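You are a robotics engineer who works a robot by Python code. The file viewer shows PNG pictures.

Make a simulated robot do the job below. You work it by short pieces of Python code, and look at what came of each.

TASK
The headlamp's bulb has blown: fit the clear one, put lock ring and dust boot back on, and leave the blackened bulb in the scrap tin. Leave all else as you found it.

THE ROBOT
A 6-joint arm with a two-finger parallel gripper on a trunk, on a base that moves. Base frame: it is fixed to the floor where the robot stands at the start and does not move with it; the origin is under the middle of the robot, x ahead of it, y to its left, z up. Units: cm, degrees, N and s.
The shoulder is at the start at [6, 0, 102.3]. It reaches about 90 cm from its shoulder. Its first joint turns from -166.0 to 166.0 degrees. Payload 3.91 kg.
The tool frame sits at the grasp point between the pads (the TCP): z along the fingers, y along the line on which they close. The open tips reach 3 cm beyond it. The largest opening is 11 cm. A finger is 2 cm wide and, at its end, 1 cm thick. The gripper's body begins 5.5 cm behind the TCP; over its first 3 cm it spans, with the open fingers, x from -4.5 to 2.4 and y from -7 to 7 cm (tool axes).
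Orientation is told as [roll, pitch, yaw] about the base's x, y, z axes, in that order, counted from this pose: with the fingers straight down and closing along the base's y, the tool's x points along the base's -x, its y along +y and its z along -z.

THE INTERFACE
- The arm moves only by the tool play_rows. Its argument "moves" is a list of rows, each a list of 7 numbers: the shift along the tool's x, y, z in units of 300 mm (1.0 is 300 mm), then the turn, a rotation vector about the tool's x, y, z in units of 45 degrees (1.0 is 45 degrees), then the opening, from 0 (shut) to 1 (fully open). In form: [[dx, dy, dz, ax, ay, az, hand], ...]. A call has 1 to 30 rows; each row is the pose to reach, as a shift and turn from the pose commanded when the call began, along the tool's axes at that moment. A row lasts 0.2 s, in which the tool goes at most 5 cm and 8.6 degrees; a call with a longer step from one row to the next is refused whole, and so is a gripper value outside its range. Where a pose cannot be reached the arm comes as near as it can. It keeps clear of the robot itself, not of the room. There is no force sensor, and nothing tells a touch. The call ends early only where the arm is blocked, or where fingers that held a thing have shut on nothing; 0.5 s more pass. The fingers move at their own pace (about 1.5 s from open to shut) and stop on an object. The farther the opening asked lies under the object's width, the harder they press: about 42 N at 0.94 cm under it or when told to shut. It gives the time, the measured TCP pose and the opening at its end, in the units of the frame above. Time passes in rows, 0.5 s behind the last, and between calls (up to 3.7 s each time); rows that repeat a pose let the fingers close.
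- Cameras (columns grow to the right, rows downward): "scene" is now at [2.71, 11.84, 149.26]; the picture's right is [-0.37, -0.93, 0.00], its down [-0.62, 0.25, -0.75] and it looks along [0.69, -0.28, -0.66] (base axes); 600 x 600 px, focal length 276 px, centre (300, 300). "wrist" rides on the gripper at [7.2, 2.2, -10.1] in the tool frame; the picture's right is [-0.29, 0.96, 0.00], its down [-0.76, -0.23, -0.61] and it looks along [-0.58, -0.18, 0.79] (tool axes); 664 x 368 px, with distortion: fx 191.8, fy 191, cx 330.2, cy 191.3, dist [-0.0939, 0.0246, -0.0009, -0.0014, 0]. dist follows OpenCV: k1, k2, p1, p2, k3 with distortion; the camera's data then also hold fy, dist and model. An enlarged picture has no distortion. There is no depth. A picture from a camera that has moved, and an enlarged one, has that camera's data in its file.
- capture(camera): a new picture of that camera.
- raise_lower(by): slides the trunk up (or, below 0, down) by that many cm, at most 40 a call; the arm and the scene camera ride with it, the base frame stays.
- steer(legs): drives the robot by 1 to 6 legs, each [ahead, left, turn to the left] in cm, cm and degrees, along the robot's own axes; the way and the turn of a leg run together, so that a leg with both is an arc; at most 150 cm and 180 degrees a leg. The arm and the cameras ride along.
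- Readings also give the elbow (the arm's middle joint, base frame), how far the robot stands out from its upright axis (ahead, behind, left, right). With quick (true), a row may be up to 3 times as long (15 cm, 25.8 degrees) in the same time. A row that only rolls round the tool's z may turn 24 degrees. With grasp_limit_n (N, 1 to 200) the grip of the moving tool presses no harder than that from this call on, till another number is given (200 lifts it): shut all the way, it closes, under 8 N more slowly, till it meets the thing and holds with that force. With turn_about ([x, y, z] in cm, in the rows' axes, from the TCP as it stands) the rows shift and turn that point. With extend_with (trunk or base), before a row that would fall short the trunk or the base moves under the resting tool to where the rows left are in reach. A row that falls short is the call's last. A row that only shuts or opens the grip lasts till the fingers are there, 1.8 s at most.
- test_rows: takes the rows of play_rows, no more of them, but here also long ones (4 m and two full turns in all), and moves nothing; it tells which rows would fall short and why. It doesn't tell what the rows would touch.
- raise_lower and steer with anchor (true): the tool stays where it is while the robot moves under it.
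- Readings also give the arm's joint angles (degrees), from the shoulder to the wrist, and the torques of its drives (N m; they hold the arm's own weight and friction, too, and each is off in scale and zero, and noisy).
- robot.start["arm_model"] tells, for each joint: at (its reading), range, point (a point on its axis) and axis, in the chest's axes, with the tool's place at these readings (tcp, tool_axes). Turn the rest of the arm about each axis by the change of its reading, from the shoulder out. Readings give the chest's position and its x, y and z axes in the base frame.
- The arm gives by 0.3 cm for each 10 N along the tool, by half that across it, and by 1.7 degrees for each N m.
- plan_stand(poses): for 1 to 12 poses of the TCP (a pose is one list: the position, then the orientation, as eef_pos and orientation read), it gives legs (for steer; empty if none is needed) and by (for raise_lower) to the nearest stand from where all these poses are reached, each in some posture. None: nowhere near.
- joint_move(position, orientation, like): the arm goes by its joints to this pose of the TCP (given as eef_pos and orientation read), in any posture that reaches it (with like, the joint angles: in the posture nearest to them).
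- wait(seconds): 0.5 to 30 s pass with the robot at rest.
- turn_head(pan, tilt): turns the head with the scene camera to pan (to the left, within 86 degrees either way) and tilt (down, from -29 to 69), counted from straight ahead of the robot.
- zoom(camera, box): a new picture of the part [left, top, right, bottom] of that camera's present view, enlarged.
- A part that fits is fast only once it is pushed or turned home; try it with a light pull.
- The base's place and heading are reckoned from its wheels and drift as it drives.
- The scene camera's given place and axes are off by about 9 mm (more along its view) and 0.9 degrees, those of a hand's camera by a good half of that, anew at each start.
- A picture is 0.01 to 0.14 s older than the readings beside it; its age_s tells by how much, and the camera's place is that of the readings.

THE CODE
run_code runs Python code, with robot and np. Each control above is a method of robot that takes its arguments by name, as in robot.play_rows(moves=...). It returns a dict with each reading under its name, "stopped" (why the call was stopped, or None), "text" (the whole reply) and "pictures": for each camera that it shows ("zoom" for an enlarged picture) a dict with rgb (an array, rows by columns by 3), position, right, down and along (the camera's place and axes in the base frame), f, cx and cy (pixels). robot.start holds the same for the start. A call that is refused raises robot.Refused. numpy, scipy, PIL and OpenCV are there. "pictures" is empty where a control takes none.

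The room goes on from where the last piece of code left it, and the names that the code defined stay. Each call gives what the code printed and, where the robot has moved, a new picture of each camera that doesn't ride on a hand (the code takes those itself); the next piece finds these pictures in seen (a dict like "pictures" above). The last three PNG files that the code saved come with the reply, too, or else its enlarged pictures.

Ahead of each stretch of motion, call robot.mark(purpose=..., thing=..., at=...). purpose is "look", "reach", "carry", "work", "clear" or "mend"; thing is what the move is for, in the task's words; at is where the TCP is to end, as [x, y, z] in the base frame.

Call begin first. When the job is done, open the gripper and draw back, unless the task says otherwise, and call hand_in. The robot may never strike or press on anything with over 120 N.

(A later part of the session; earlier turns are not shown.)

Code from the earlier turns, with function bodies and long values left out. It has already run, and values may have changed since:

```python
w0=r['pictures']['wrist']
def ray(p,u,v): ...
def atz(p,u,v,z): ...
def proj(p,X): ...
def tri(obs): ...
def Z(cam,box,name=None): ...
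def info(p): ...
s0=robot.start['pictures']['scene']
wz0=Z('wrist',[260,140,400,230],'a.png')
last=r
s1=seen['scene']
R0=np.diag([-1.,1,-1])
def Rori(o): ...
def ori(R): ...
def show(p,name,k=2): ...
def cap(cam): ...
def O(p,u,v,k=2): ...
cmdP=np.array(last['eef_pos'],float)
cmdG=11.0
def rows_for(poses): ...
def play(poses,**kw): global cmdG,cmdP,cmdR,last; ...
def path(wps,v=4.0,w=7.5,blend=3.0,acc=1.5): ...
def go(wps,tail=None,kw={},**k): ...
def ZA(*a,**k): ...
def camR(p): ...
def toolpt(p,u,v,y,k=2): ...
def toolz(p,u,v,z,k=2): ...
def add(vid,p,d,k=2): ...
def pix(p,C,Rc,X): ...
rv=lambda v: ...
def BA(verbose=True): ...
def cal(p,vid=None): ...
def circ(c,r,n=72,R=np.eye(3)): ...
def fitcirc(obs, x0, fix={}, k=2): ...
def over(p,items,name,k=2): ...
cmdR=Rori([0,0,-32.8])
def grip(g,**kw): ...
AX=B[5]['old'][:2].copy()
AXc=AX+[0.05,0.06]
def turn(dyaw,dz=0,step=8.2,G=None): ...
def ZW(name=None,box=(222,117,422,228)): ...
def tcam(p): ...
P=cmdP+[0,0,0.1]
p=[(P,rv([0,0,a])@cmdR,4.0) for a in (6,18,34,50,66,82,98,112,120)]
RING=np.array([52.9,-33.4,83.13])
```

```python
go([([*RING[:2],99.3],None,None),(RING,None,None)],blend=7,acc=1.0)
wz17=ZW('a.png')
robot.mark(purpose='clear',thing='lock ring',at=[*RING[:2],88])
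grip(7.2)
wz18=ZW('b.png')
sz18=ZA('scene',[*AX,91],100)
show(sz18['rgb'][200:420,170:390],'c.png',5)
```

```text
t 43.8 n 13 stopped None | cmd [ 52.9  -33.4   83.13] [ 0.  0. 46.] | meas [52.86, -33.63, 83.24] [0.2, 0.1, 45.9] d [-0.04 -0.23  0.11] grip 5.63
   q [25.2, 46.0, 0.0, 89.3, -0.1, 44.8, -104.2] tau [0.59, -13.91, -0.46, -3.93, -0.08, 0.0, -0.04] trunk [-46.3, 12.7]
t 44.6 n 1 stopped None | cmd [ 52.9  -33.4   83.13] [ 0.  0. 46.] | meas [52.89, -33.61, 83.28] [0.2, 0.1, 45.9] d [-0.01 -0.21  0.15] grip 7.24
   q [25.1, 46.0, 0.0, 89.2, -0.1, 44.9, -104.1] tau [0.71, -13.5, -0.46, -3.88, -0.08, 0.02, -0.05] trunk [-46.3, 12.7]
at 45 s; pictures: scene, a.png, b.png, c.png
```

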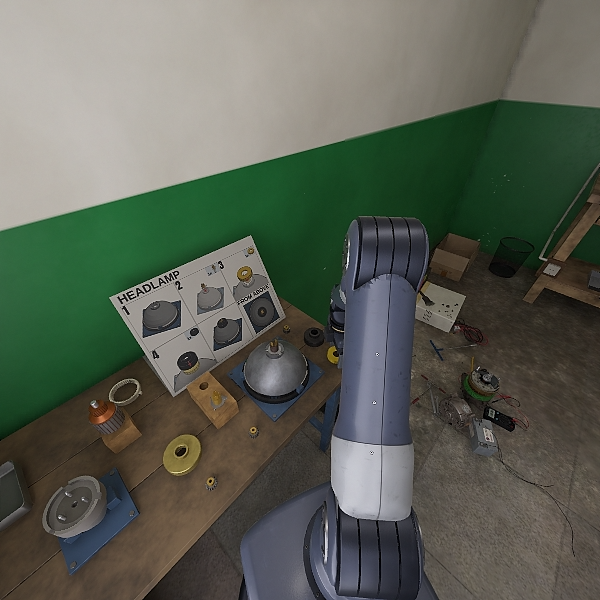

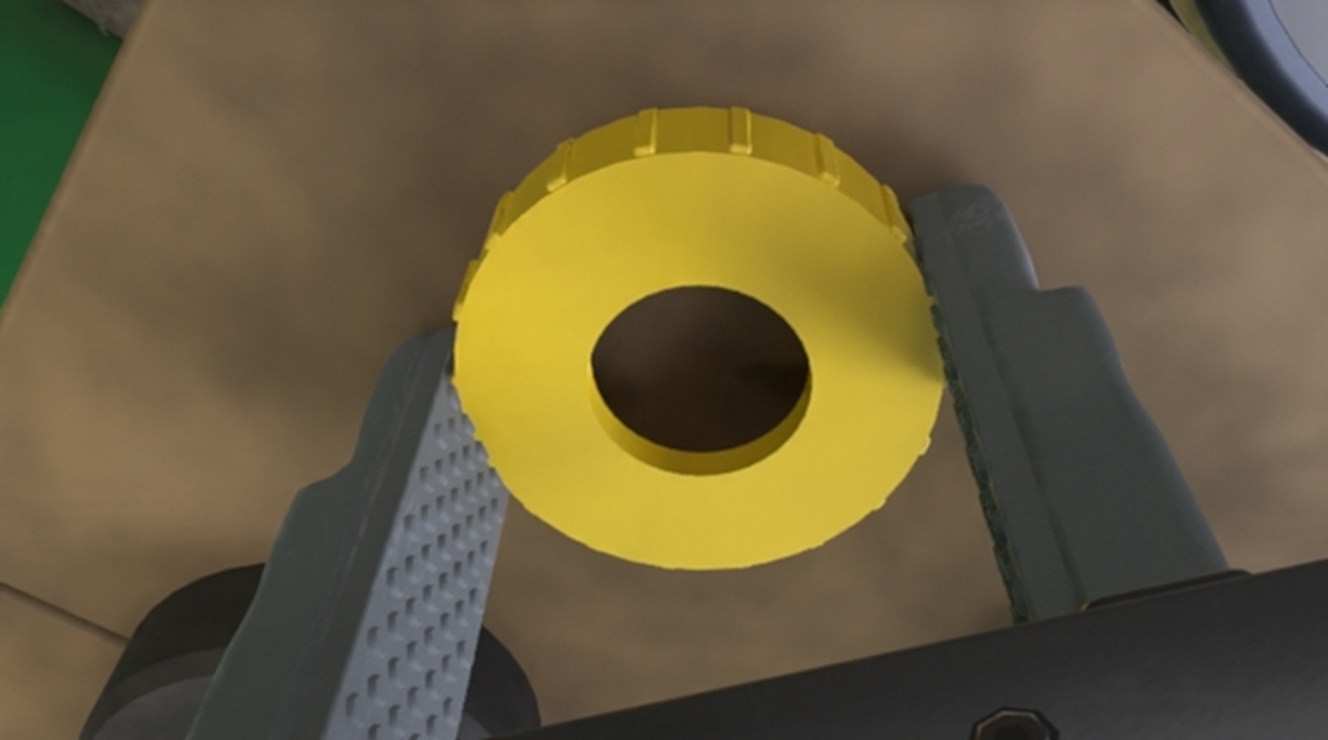

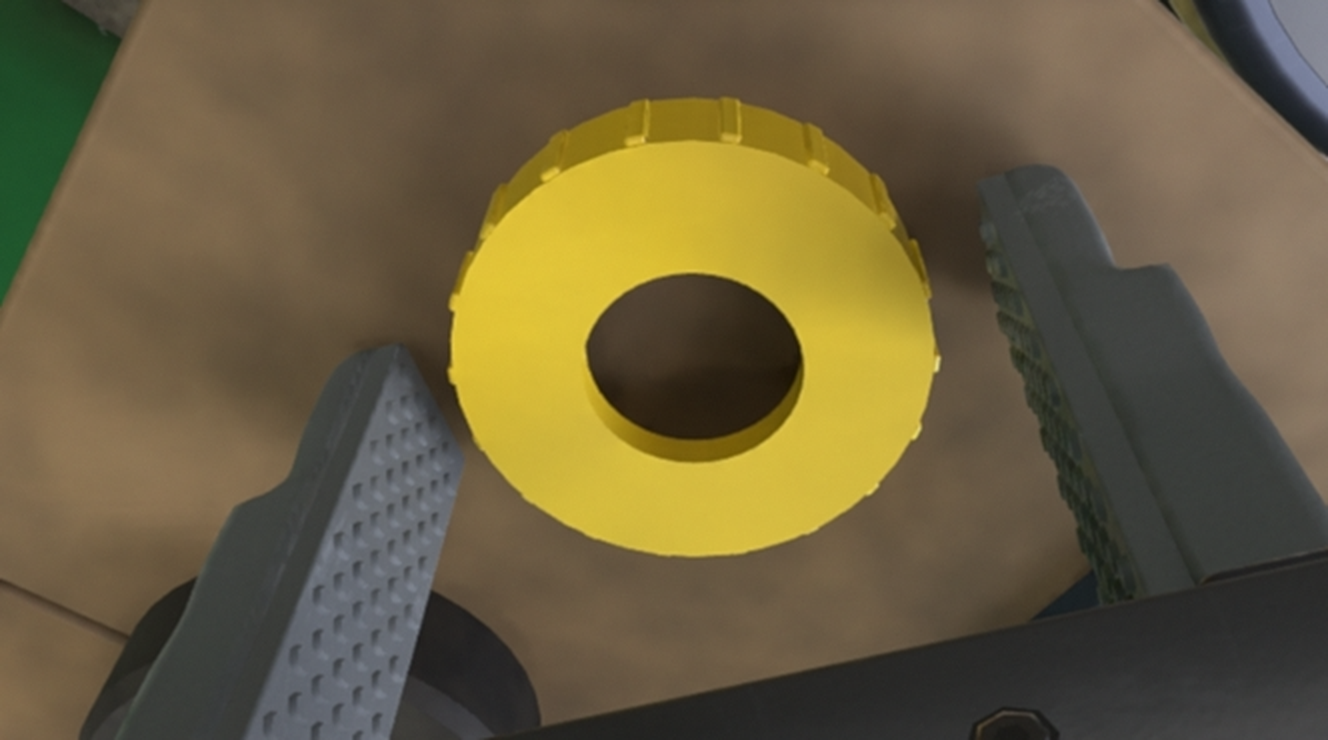

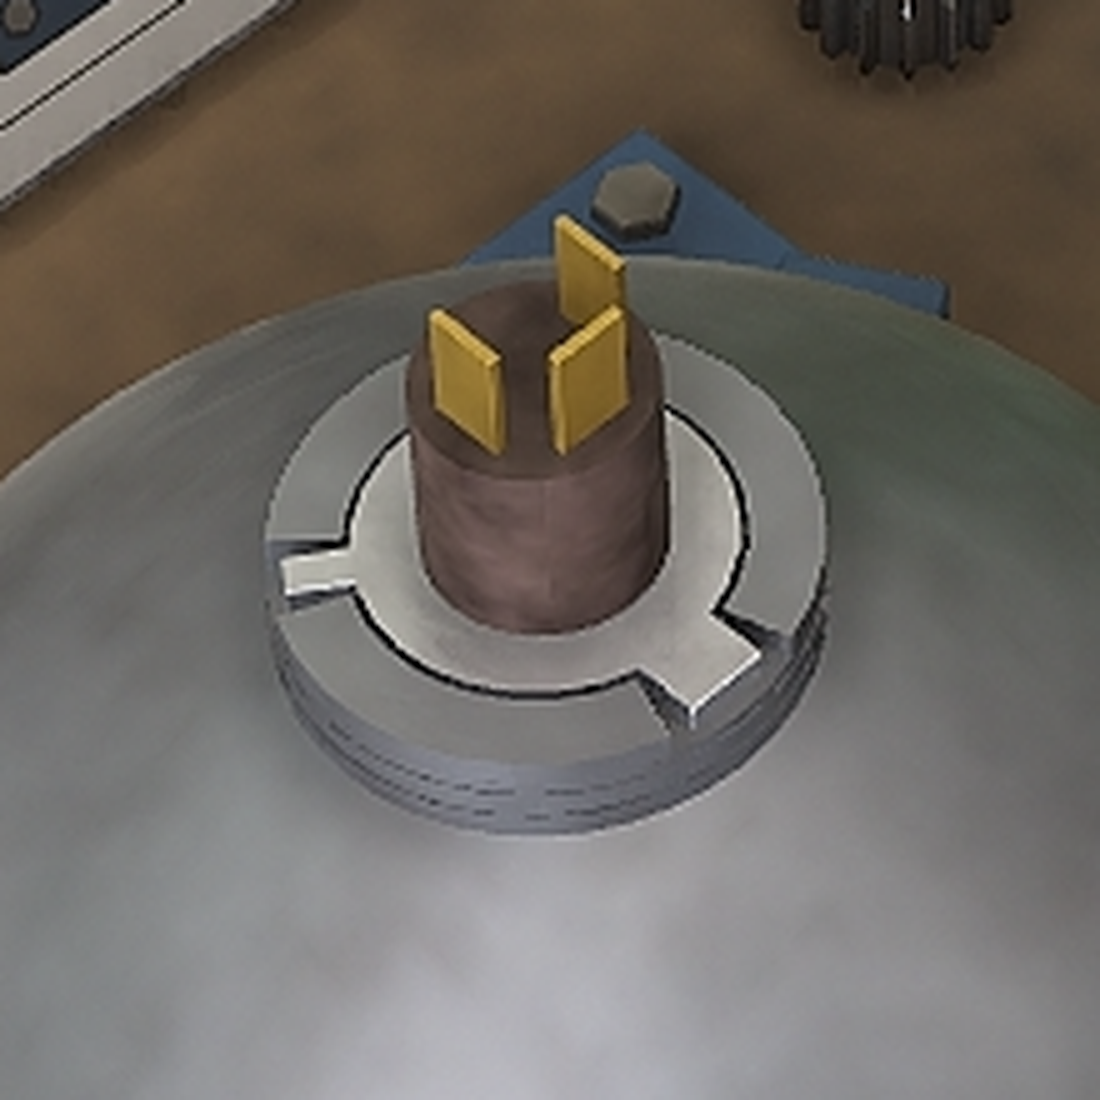

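```python
b=cal(sz18,'s1');fx={0:AX[0],1:AX[1]}
T=lambda L:[((u/5+170)*2,(v/5+200)*2) for u,v in L]
n1=fitcirc([(b,T([(546,762),(268,535),(827,545),(700,347),(380,357),(400,730)]))],[*AX,91.5,2.4],fx);print('neck top',n1)
zf=n1[0][2]
print('flange',fitcirc([(b,T([(546,692),(351,530),(742,535)]))],[*AX,91.5,1.7],fx))
print('cap',fitcirc([(b,T([(540,480),(406,380),(664,385),(535,278)]))],[*AX,93.5,1.1],fx))
for n,uv in {'w1':(692,710),'w2':(760,655),'n1':(283,562),'n2':(288,594),'ws1':(672,735),'ws2':(792,637),'ns1':(268,540),'ns2':(282,613)}.items():
    u,v=T([uv])[0];X=atz(b,u/2,v/2,zf)[:2]-AX;print(n,np.hypot(*X).round(2),np.degrees(np.arctan2(X[1],X[0])).round(1))
print('ring on table',fitcirc([(cal(wz18),[(695,273),(585,368),(804,368),(695,462)])],[53,-33,81.3,1.33],{2:81.3}))
print('ring in tool',fitcirc([(tcam(wz17),[(700,285),(588,382),(812,382),(700,475)])],[0,0,1.8,1.33],{0:0}))
c0=cal(s0,'s0')
for z in (82.5,83,83.5):
    print(z,[atz(c0,105+u/5,265+v/5,z)[:2] for u,v in [(80,163),(213,145),(187,256),(40,276)]])
print([atz(c0,105+u/5,265+v/5,80)[:2] for u,v in [(60,304),(185,285),(223,180)]])
sz18t=Z('scene',[0,440,150,590],'a.png')
print('armature top',tri([(c0,105+421/5,265+53/5),(cal(s1,'s1'),92.5,402)]))
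```

```text
neck top (array([ 63.97, -17.66,  91.49,   2.45]), 0.038)
flange (array([ 63.97, -17.66,  91.43,   1.71]), 0.005)
cap (array([ 63.97, -17.66,  93.55,   1.11]), 0.01)
w1 2.37 160.7
w2 2.35 -179.6
n1 2.28 44.2
n2 2.29 53.1
ws1 2.51 154.3
ws2 2.48 -172.4
ns1 2.41 38.0
ns2 2.4 57.5
ring on table (array([ 52.97, -33.56,  81.3 ,   1.32]), 0.005)
ring in tool (array([0.  , 0.  , 1.75, 1.33]), 0.001)
82.5 [array([97.69, 42.41]), array([96.46, 33.53]), array([84.61, 35.05]), array([86.05, 44.01])]
83 [array([96.98, 42.18]), array([95.76, 33.36]), array([84.  , 34.87]), array([85.43, 43.76])]
83.5 [array([96.28, 41.95]), array([95.06, 33.2 ]), array([83.39, 34.69]), array([84.81, 43.52])]
[array([85.74, 43.75]), array([84.66, 36.01]), array([95.35, 33.64])]
armature top (array([83.59, 16.91, 95.41]), [0.01, 0.01])
at 45 s; pictures: a.png
```

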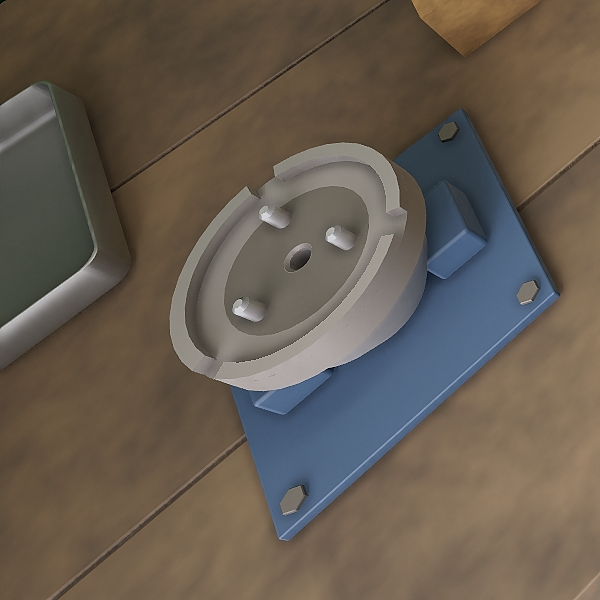

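```python
ct=cal(sz18t,'s1')
for n,a_,b_ in [('pin1',(264,247),(267,212)),('pin2',(287,277),(335,233)),('pin3',(224,287),(242,305)),('hole',(267,288),(299,258)),('tinFR',(186,254),(96,252)),('tinBR',(211,147),(48,84))]:
    print(n,tri([(c0,105+a_[0]/5,265+a_[1]/5),(ct,*b_)]))
print(fitcirc([(ct,[(345,142),(400,195),(170,330),(240,379),(215,218)]),(c0,[(105+u/5,265+v/5) for u,v in [(290,229),(338,262),(184,298),(240,333)]])],[72,30,89,5],k=1))
cw=cal(wz0,'w0');cw0=dict(w0);cw0.update({k:cw[k] for k in('position','right','down','along')})
print('wall base',atz(cw0,441,0,0),atz(cw0,429,118,0),'table left',atz(c0,78,402,80),atz(c0,105+79/5,265+118/5,80))
def Rt(yaw,tilt): return rv([0,0,yaw])@rv([0,-tilt,0])@R0   # tilt>0: fingers lean forward
Rg=Rt(8,-32);print(Rg[:,2],ori(Rg))
# lowest pad corner (tool x=-0.97,z=3) 0.3 above the flange, 0.45 past the axis
h=rv([0,0,8])@[1,0,0]
Pg=np.array([*AX,91.8])+0.45*h-Rg@[-0.97,0,3];print(Pg,Pg+Rg@[0.97,0,3])
Rd=Rt(8,30)
fl=Rg.T@(np.array([*AX,91.45])-Pg);ax=Rg.T@[0,0,-1]
Pd=np.array([89.3,38.0,83.3])-Rd@fl;print('drop',Pd,Rd@ax,'cam',Pd+Rd@[7.4,2.4,-10.6],'body',[Pd+Rd@[x,7,z] for x in(-2.4,2.4) for z in(-5.5,-10)])
print(robot.test_rows(moves=rows_for([(Pg+[0,0,6],Rg,4),(Pg,Rg,4),(Pg+[0,0,12],Rg,4),([68,10,107],Rt(8,0),4),(Pd+[0,0,18],Rd,4),(Pd,Rd,4)]))['text'])
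```

```text
pin1 (array([74.61, 28.16, 90.04]), [0.07, 0.07])
pin2 (array([71.17, 26.83, 90.28]), [0.01, 0.01])
pin3 (array([71.82, 30.32, 90.1 ]), [0.03, 0.03])
hole (array([72.65, 28.47, 88.5 ]), [0.05, 0.05])
tinFR (array([85.11, 35.26, 82.28]), [0.07, 0.07])
tinBR (array([95.09, 33.47, 83.34]), [0.09, 0.09])
(array([72.72, 28.51, 89.24,  4.3 ]), 0.035)
wall base [26.86 56.64  0.  ] [85.66 49.68  0.  ] table left [59.12 50.89 80.  ] [107.15  44.05  80.  ]
[-0.52 -0.07 -0.85] [ 0. 32.  8.]
[ 65.17 -17.49  94.86] [ 62.79 -17.83  92.83]
drop [86.89 37.66 85.97] [ 0.87  0.12 -0.47] cam [74.96 38.41 91.45] body [array([85.25, 44.5 , 91.94]), array([83.02, 44.19, 95.83]), array([81.13, 43.92, 89.54]), array([78.9 , 43.61, 93.43])]
every row is in reach
at 45 s; pictures: scene
```

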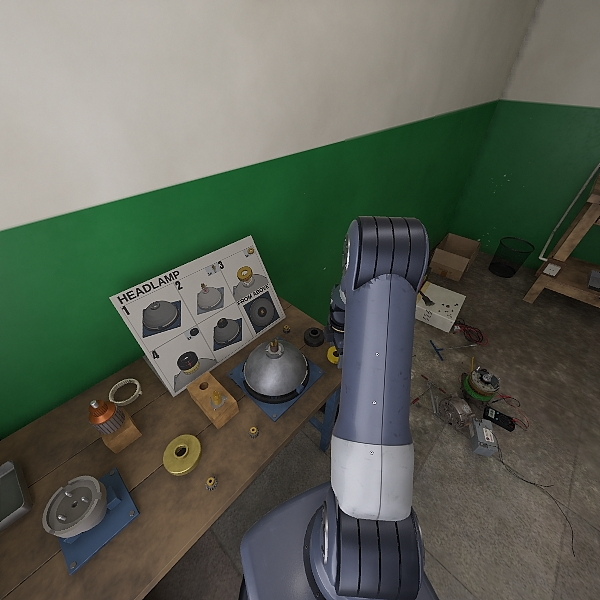

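```python
robot.mark(purpose='reach',thing='blackened bulb',at=Pg.tolist())
Pgc=Pg+[0,0.1,0]
go([([*RING[:2],87],None,None),([*RING[:2],101.5],Rt(30,-12),5.0),(Pgc+[0,0,6.5],Rg,4.0),(Pgc,Rg,4.0)],blend=3.5,acc=1.0)
wz19=ZW('a.png')
sz19=ZA('scene',[*AX,91],100,'c.png')
a=cal(wz19);print(a['Pt']-cmdP)
over(a,[circ([*AX,93.55],1.11),circ([*AX,91.45],1.71),circ([*AX,91.49],2.45)],'a.png')
```

```text
t 48.3 n 16 stopped None | cmd [ 65.17 -17.39  94.86] [ 0. 32.  8.] | meas [65.21, -17.56, 94.79] [0.0, 32.1, 7.8] d [ 0.04 -0.17 -0.07] grip 4.23
   q [-8.7, 44.3, 0.0, 73.5, -16.4, 90.1, -28.2] tau [0.64, -14.18, -0.45, -4.72, -0.27, 0.45, -0.09] trunk [-46.3, 12.7]
[ 0.07 -0.09 -0.13]
at 48 s; pictures: scene, c.png, a.png
```

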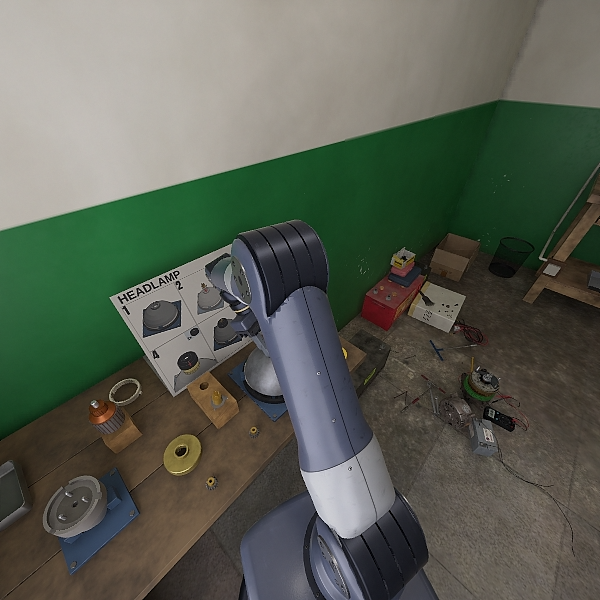

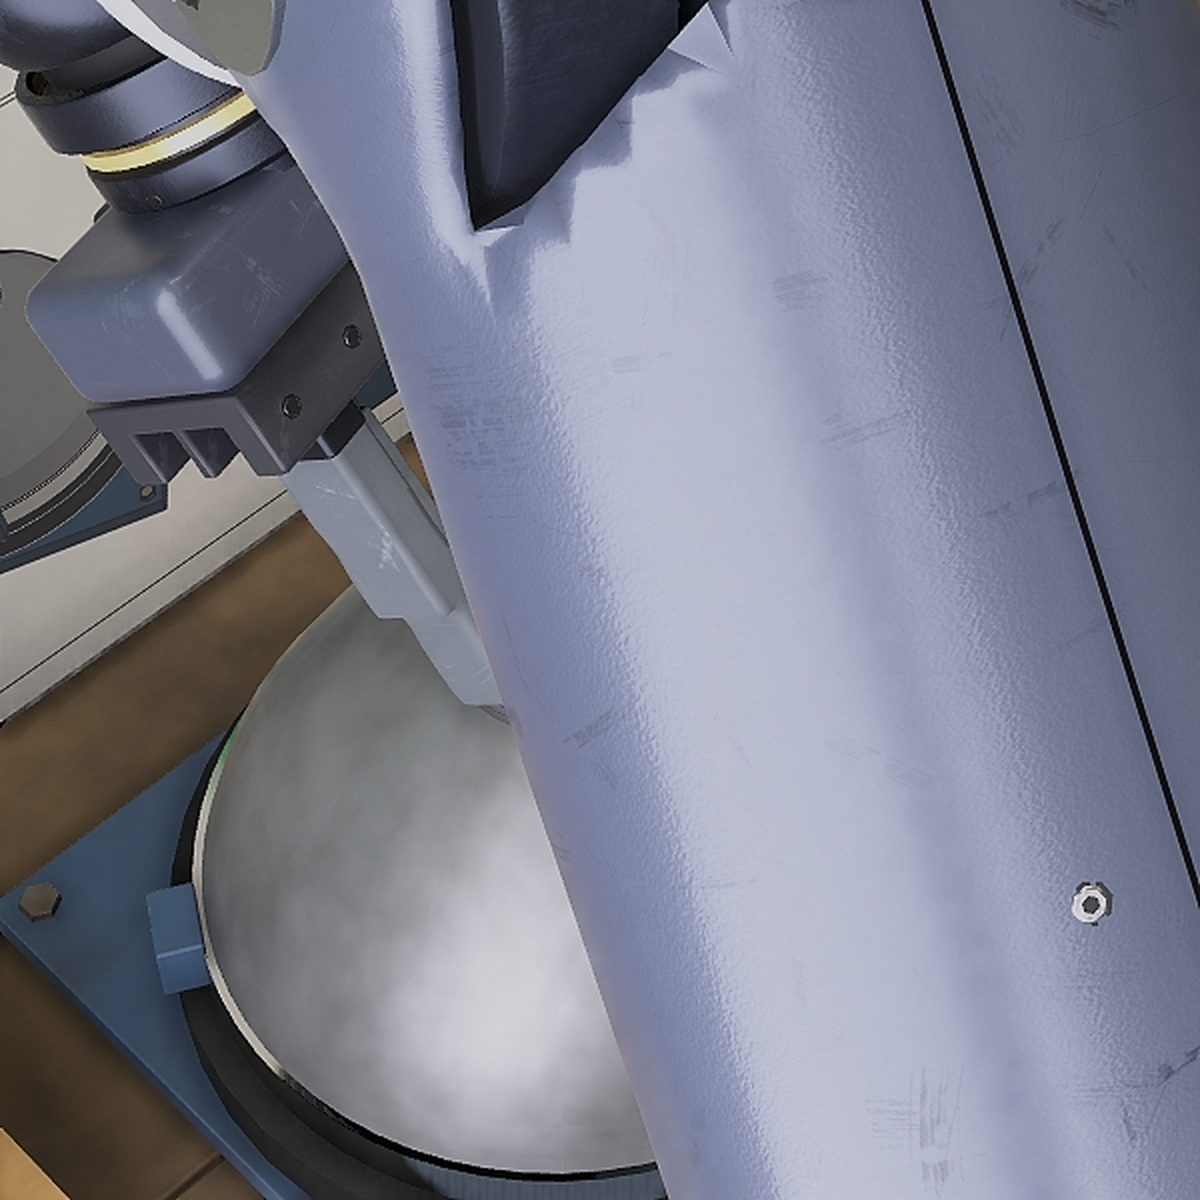

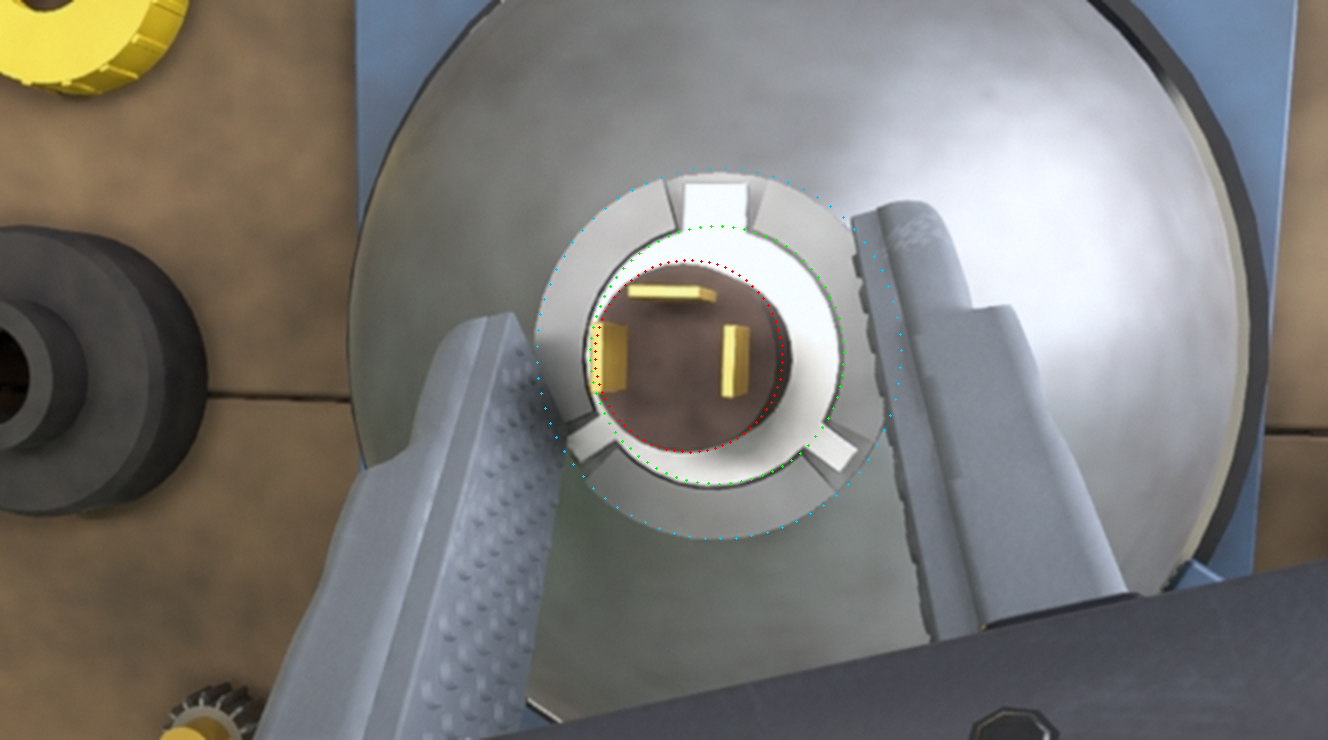

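```python
a=cal(wz19)
c,e=fitcirc([(a,[(718,172),(535,355),(718,539),(590,225),(850,229),(590,486),(848,484)])],[*AX,91.49,2.45],{2:91.49});print(c,e)
def ang(p,uv,z,c,k=2):
    X=atz(p,uv[0]/k,uv[1]/k,z)[:2]-c[:2];return round(float(np.hypot(*X)),2),round(float(np.degrees(np.arctan2(X[1],X[0]))%360),1)
print('slots',[ang(a,uv,91.49,c) for uv in [(663,180),(770,180),(873,449),(839,491),(585,479),(556,431)]])
print('tabs',[ang(a,uv,91.43,c) for uv in [(685,183),(747,184),(857,450),(840,472),(581,461),(567,439)]])
robot.mark(purpose='work',thing='blackened bulb',at=(Pgc+[0,0,7]).tolist())
grip(1.3)
wz20=ZW('a.png')
go([(Pgc+[0,0,7],None,None)],v=1.0,acc=0.25)
wz21=ZW('b.png')
sz21=ZA('scene',[*AX,95],100)
```

```text
[ 64.   -17.68  91.49   2.44] 0.011
slots [(2.43, 189.2), (2.43, 155.3), (2.43, 54.2), (2.43, 37.3), (2.42, 305.9), (2.39, 287.5)]
tabs [(2.33, 182.7), (2.31, 162.3), (2.26, 51.1), (2.26, 41.8), (2.32, 300.3), (2.32, 291.5)]
t 49.0 n 1 stopped None | cmd [ 65.17 -17.39  94.86] [ 0. 32.  8.] | meas [65.18, -17.56, 94.84] [0.0, 32.1, 7.8] d [ 0.01 -0.17 -0.02] grip 2.07
   q [-8.7, 44.2, 0.0, 73.5, -16.5, 90.1, -28.2] tau [0.59, -13.8, -0.4, -4.4, -0.18, 0.47, -0.07] trunk [-46.3, 12.7]
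t 51.6 n 11 stopped None | cmd [ 65.17 -17.39 101.86] [ 0. 32.  8.] | meas [65.14, -17.49, 101.81] [0.0, 32.1, 7.8] d [-0.03 -0.1  -0.05] grip 2.07
   q [-8.7, 39.0, 0.0, 68.8, -16.7, 99.6, -31.1] tau [1.05, -13.01, -0.51, -5.39, -0.34, 0.51, -0.1] trunk [-46.3, 12.7]
at 52 s; pictures: scene, a.png, b.png
```

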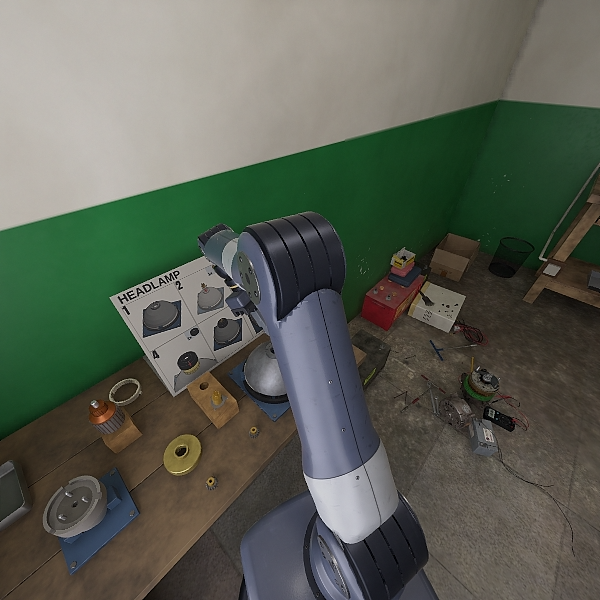

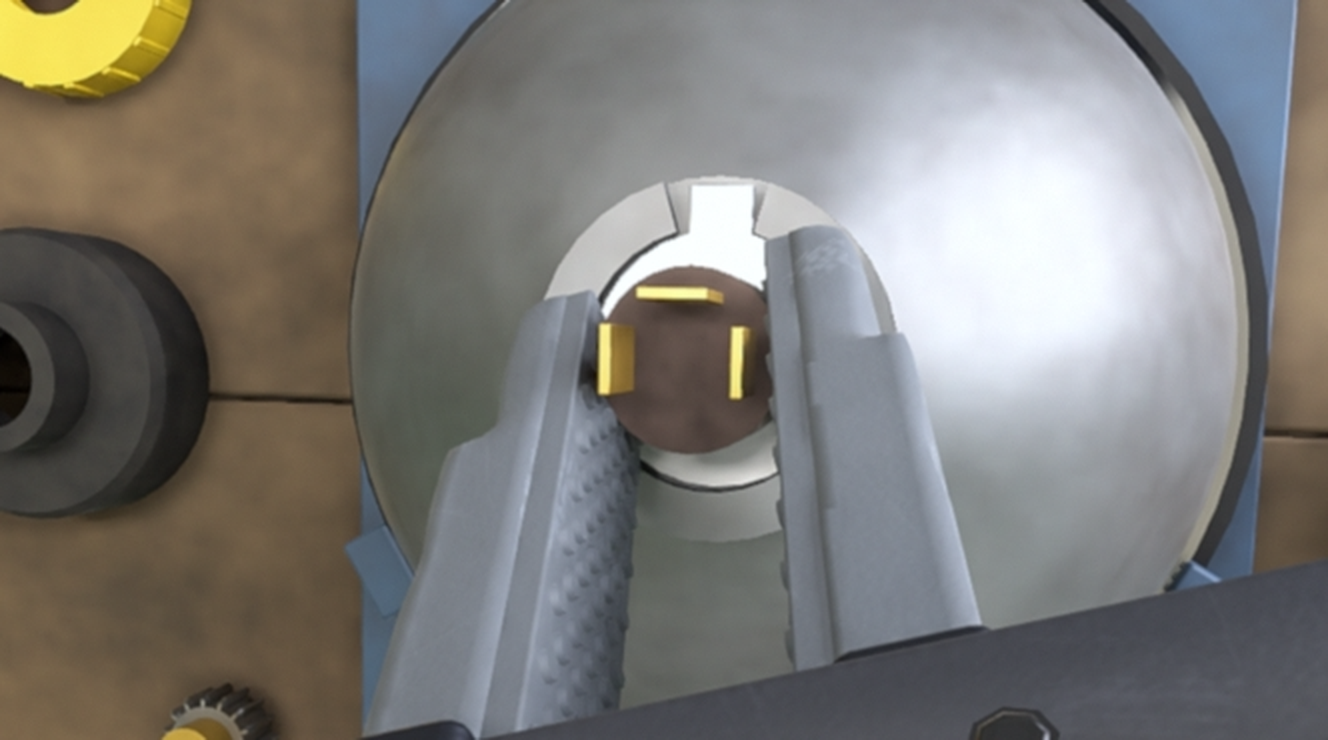

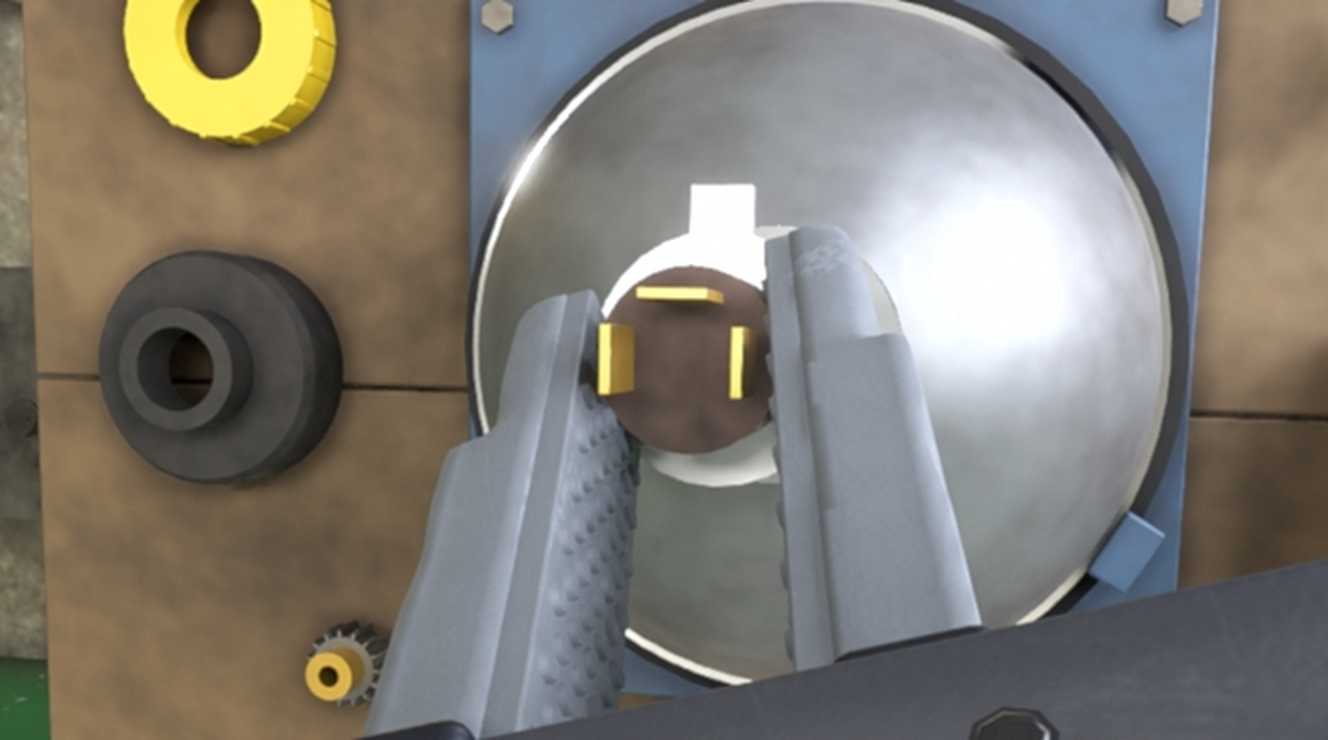

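```python
robot.mark(purpose='carry',thing='blackened bulb',at=Pd.tolist())
go([([70,5,102.5],Rt(8,-3),None)],acc=1.5)
wz22=ZA('wrist',[68.3,-0.65,86.5],120,'a.png')
sz22=ZA('scene',cmdP-[0,0,5],100,'b.png')
sz22s=ZA('scene',[*AX,91],100)
show(sz22s['rgb'][200:420,170:390],'c.png',5)
w22=cap('wrist')
wz22w=ZA('wrist',[66,-6,84],400)
```

```text
t 53.8 n 9 stopped None | cmd [ 70.    5.  102.5] [0. 3. 8.] | meas [70.08, 4.82, 102.37] [0.1, 2.9, 8.0] d [ 0.08 -0.18 -0.13] grip 2.07
   q [-32.7, 22.9, 0.0, 86.5, -0.4, 73.4, -8.4] tau [0.85, -9.78, -0.53, -5.48, -0.03, 0.09, -0.08] trunk [-46.3, 12.7]
at 54 s; pictures: scene, a.png, b.png, c.png
```

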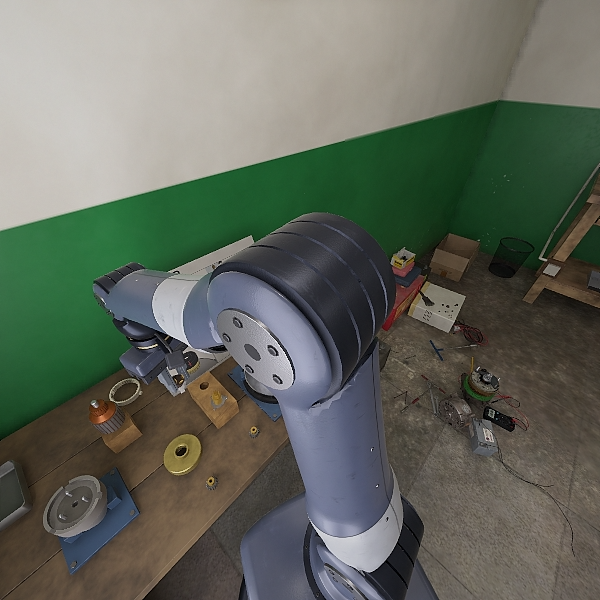

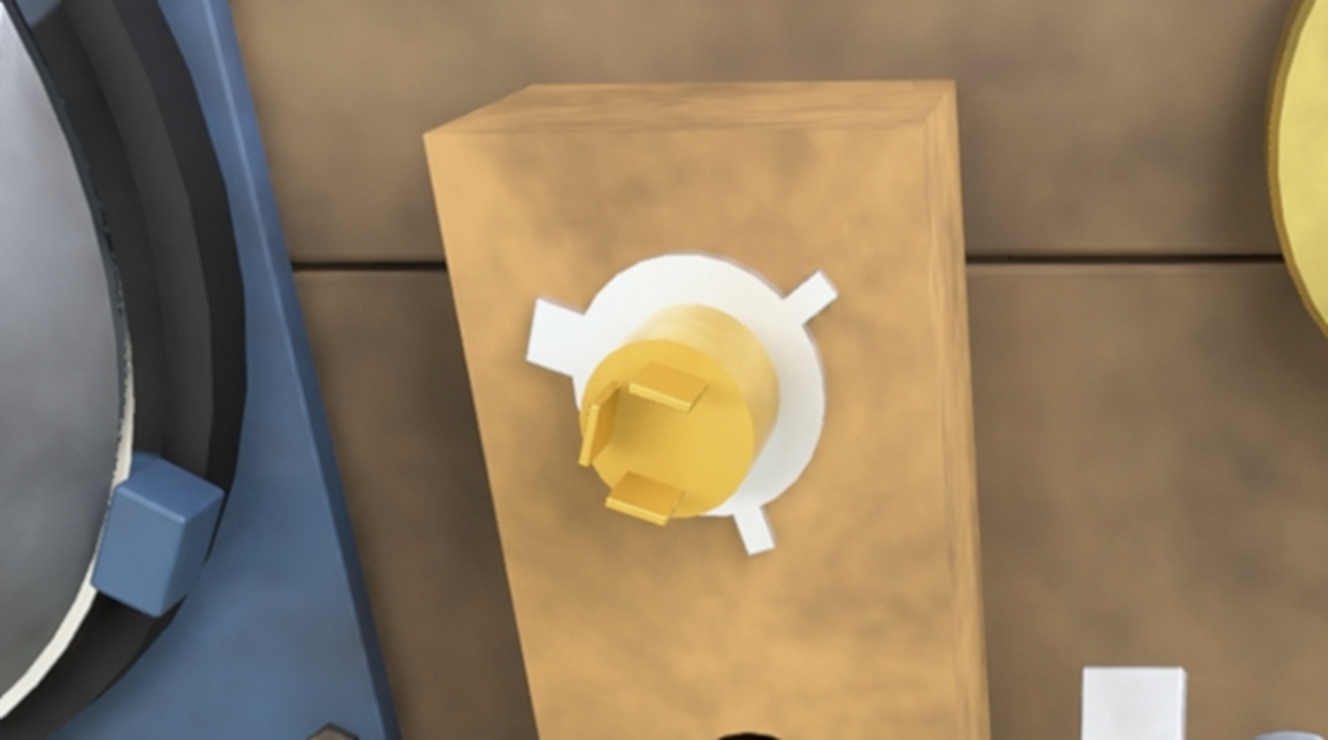

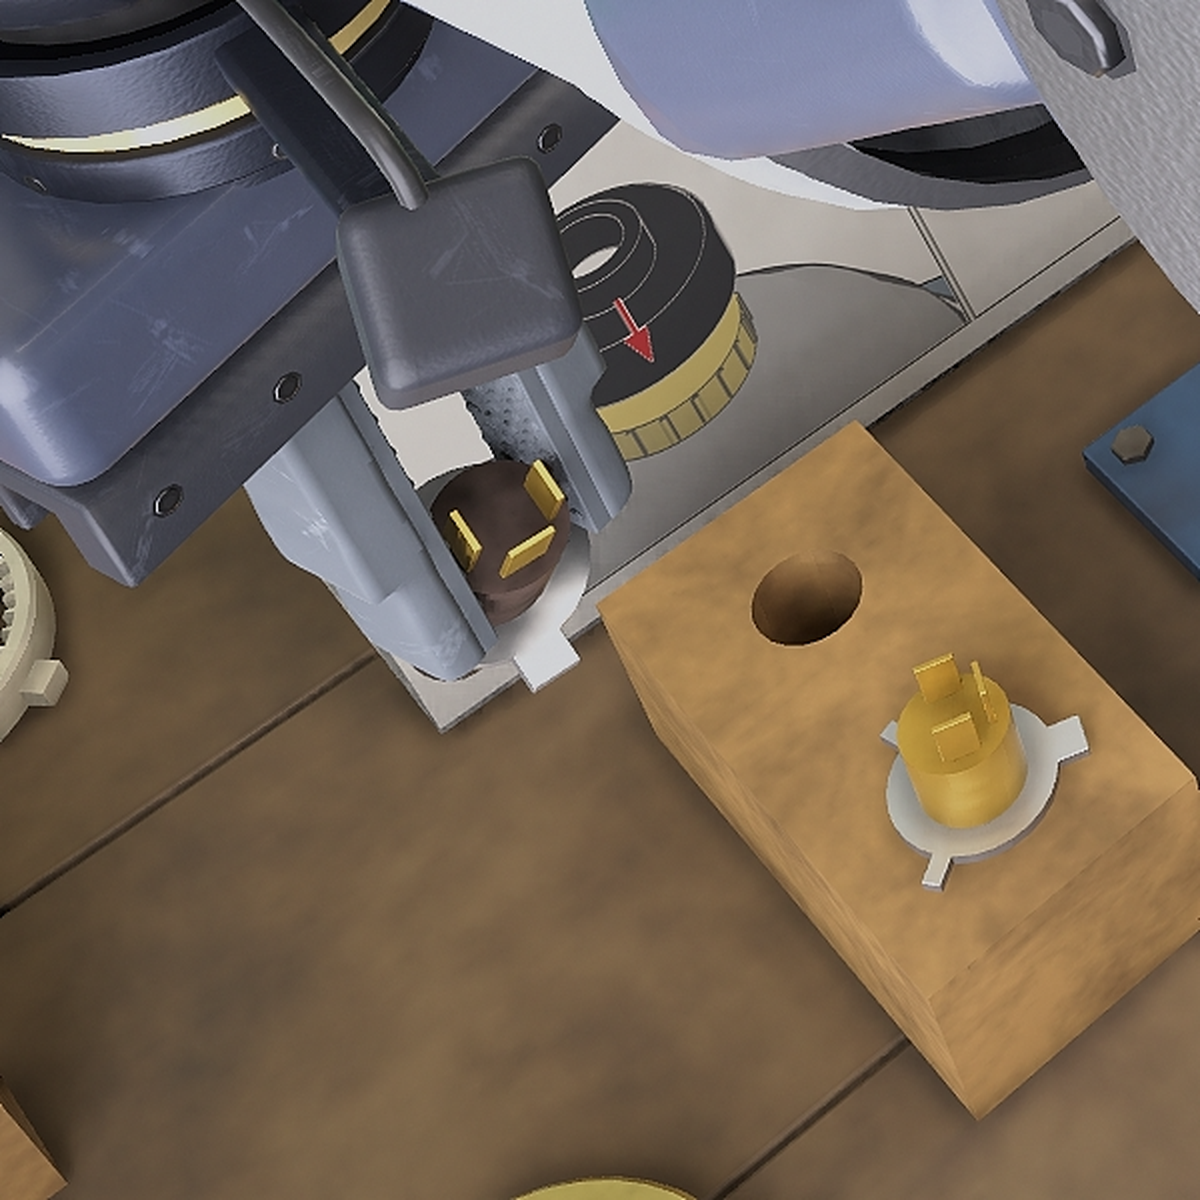

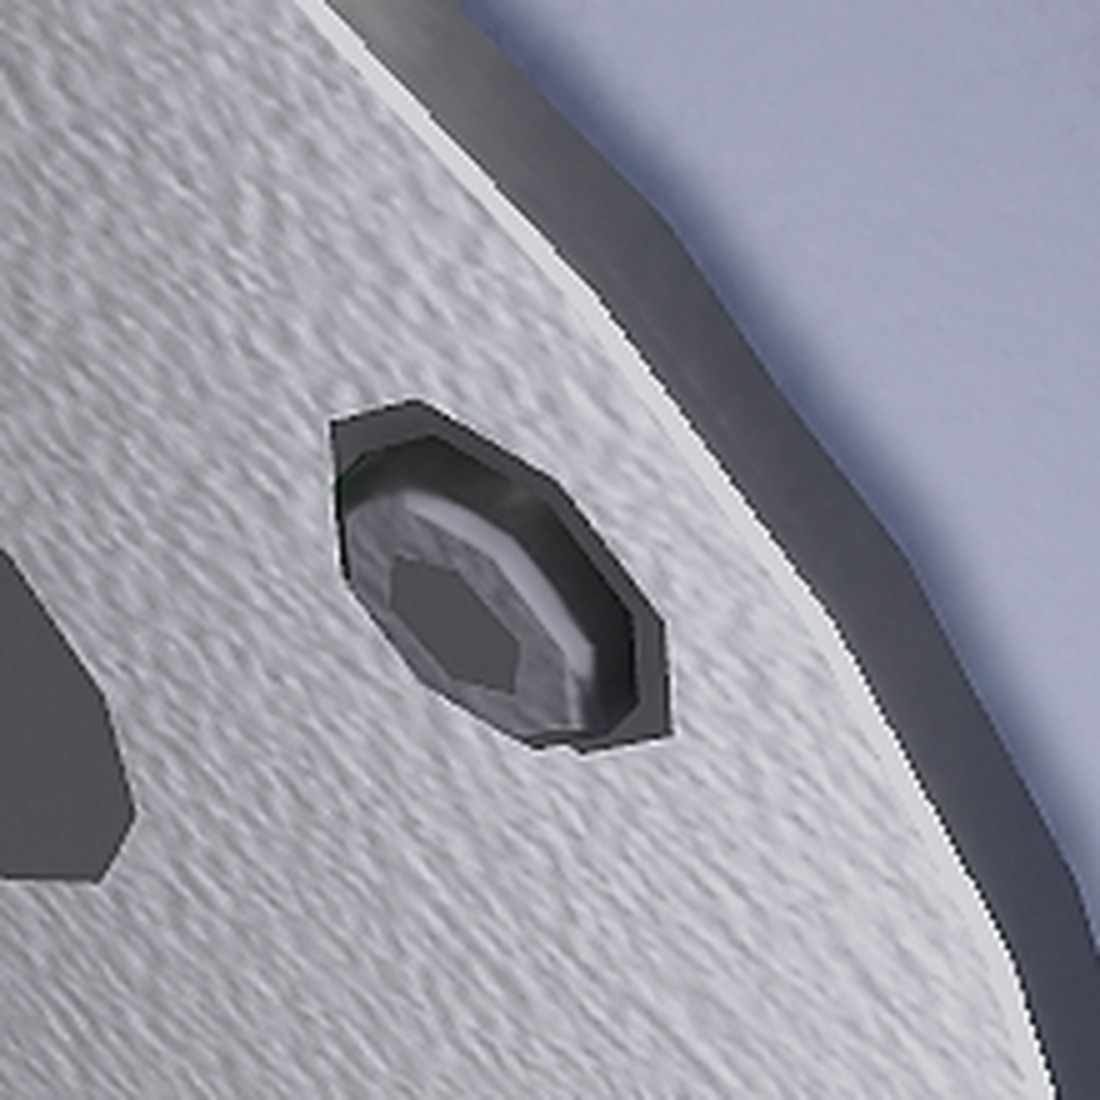

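```python
go([([76,29,103],Rt(8,20),None),(Pd+[-0.5,-0.3,8.5],Rd,None)],blend=6,acc=1.2)
w23=cap('wrist');w23['eef']=np.array(last['eef_pos']);show(w23,'a.png')
wz23=ZA('wrist',[90.5,38.6,82],330,'b.png')
```

```text
t 57.5 n 14 stopped None | cmd [86.39 37.36 94.47] [ -0. -30.   8.] | meas [86.63, 37.23, 94.49] [-0.1, -29.8, 7.9] d [ 0.24 -0.13  0.02] grip 2.07
   q [-65.7, 50.7, 0.0, 61.2, -18.0, 42.1, 35.2] tau [0.88, -16.04, -0.48, -6.08, -0.18, -0.38, -0.08] trunk [-46.3, 12.7]
at 58 s; pictures: scene, a.png, b.png
```

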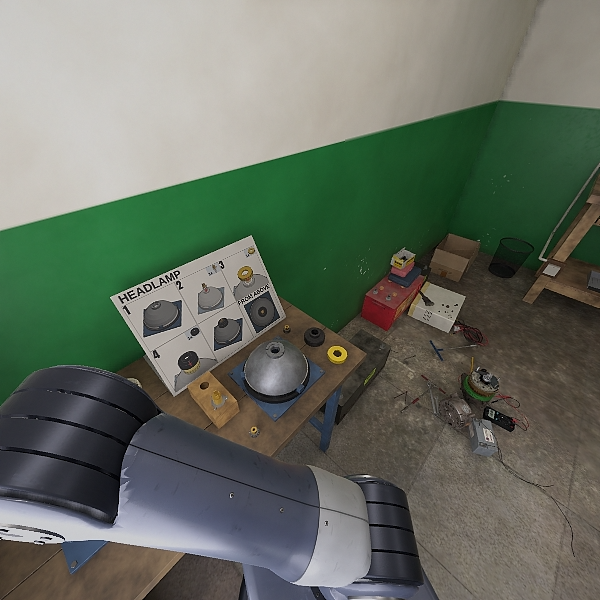

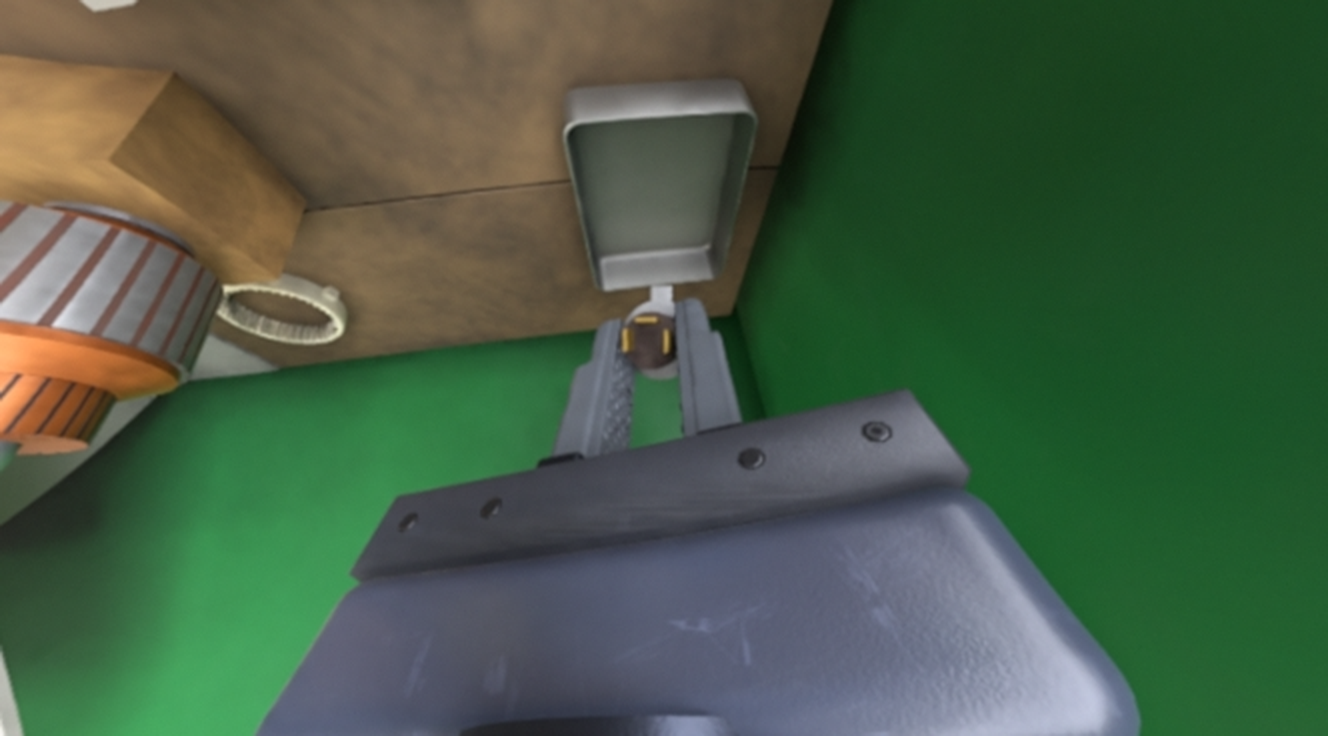

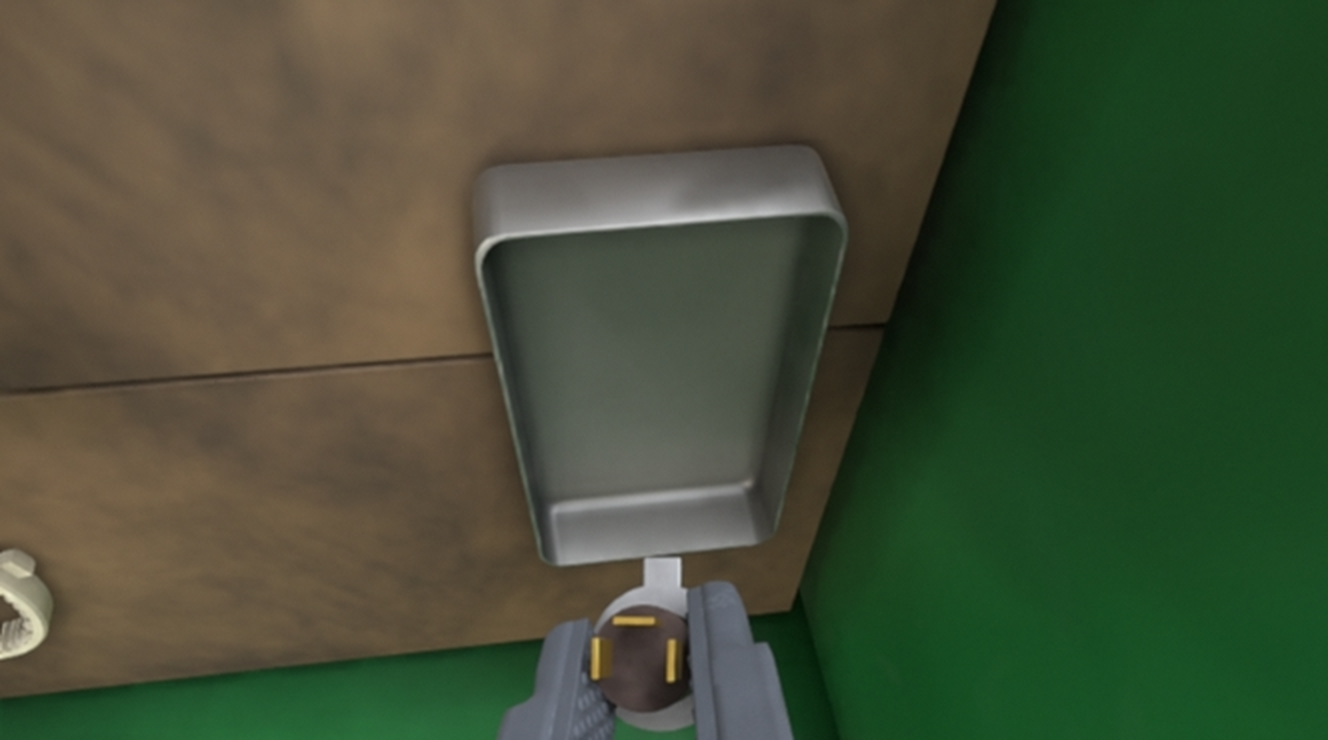

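```python
a=cal(wz23)
for z in (82.5,83): print(z,[atz(a,u/2,v/2,z)[:2] for u,v in [(472,238),(852,207),(772,541),(542,567)]])
print([atz(a,u/2,v/2,80)[:2] for u,v in [(480,167),(812,143),(752,483),(553,502),(997,0),(792,610)]])
print('flange',Pd+Rd@fl,'tip',Pd+Rd@(fl+5*ax),'blades',Pd+Rd@(fl-3.2*ax),'finger',Pd+Rd@[0.97,-3,3],Pd+Rd@[0.97,3,3])
sz23s=ZA('scene',[*AX,91],100)
show(sz23s['rgb'][200:420,170:390],'c.png',5)
```

```text
82.5 [array([84.59, 35.01]), array([85.73, 43.94]), array([97.71, 42.36]), array([96.56, 33.35])]
83 [array([84.31, 35.1 ]), array([85.41, 43.77]), array([97.05, 42.24]), array([95.93, 33.48])]
[array([84.5 , 35.35]), array([85.57, 43.55]), array([97.08, 42.06]), array([95.95, 34.16]), array([83.58, 47.53]), array([107.1 ,  44.23])]
flange [89.3 38.  83.3] tip [93.67 38.61 80.95] blades [86.5  37.61 84.8 ] finger [87.96 34.78 82.89] [87.12 40.72 82.89]
at 58 s; pictures: c.png
```

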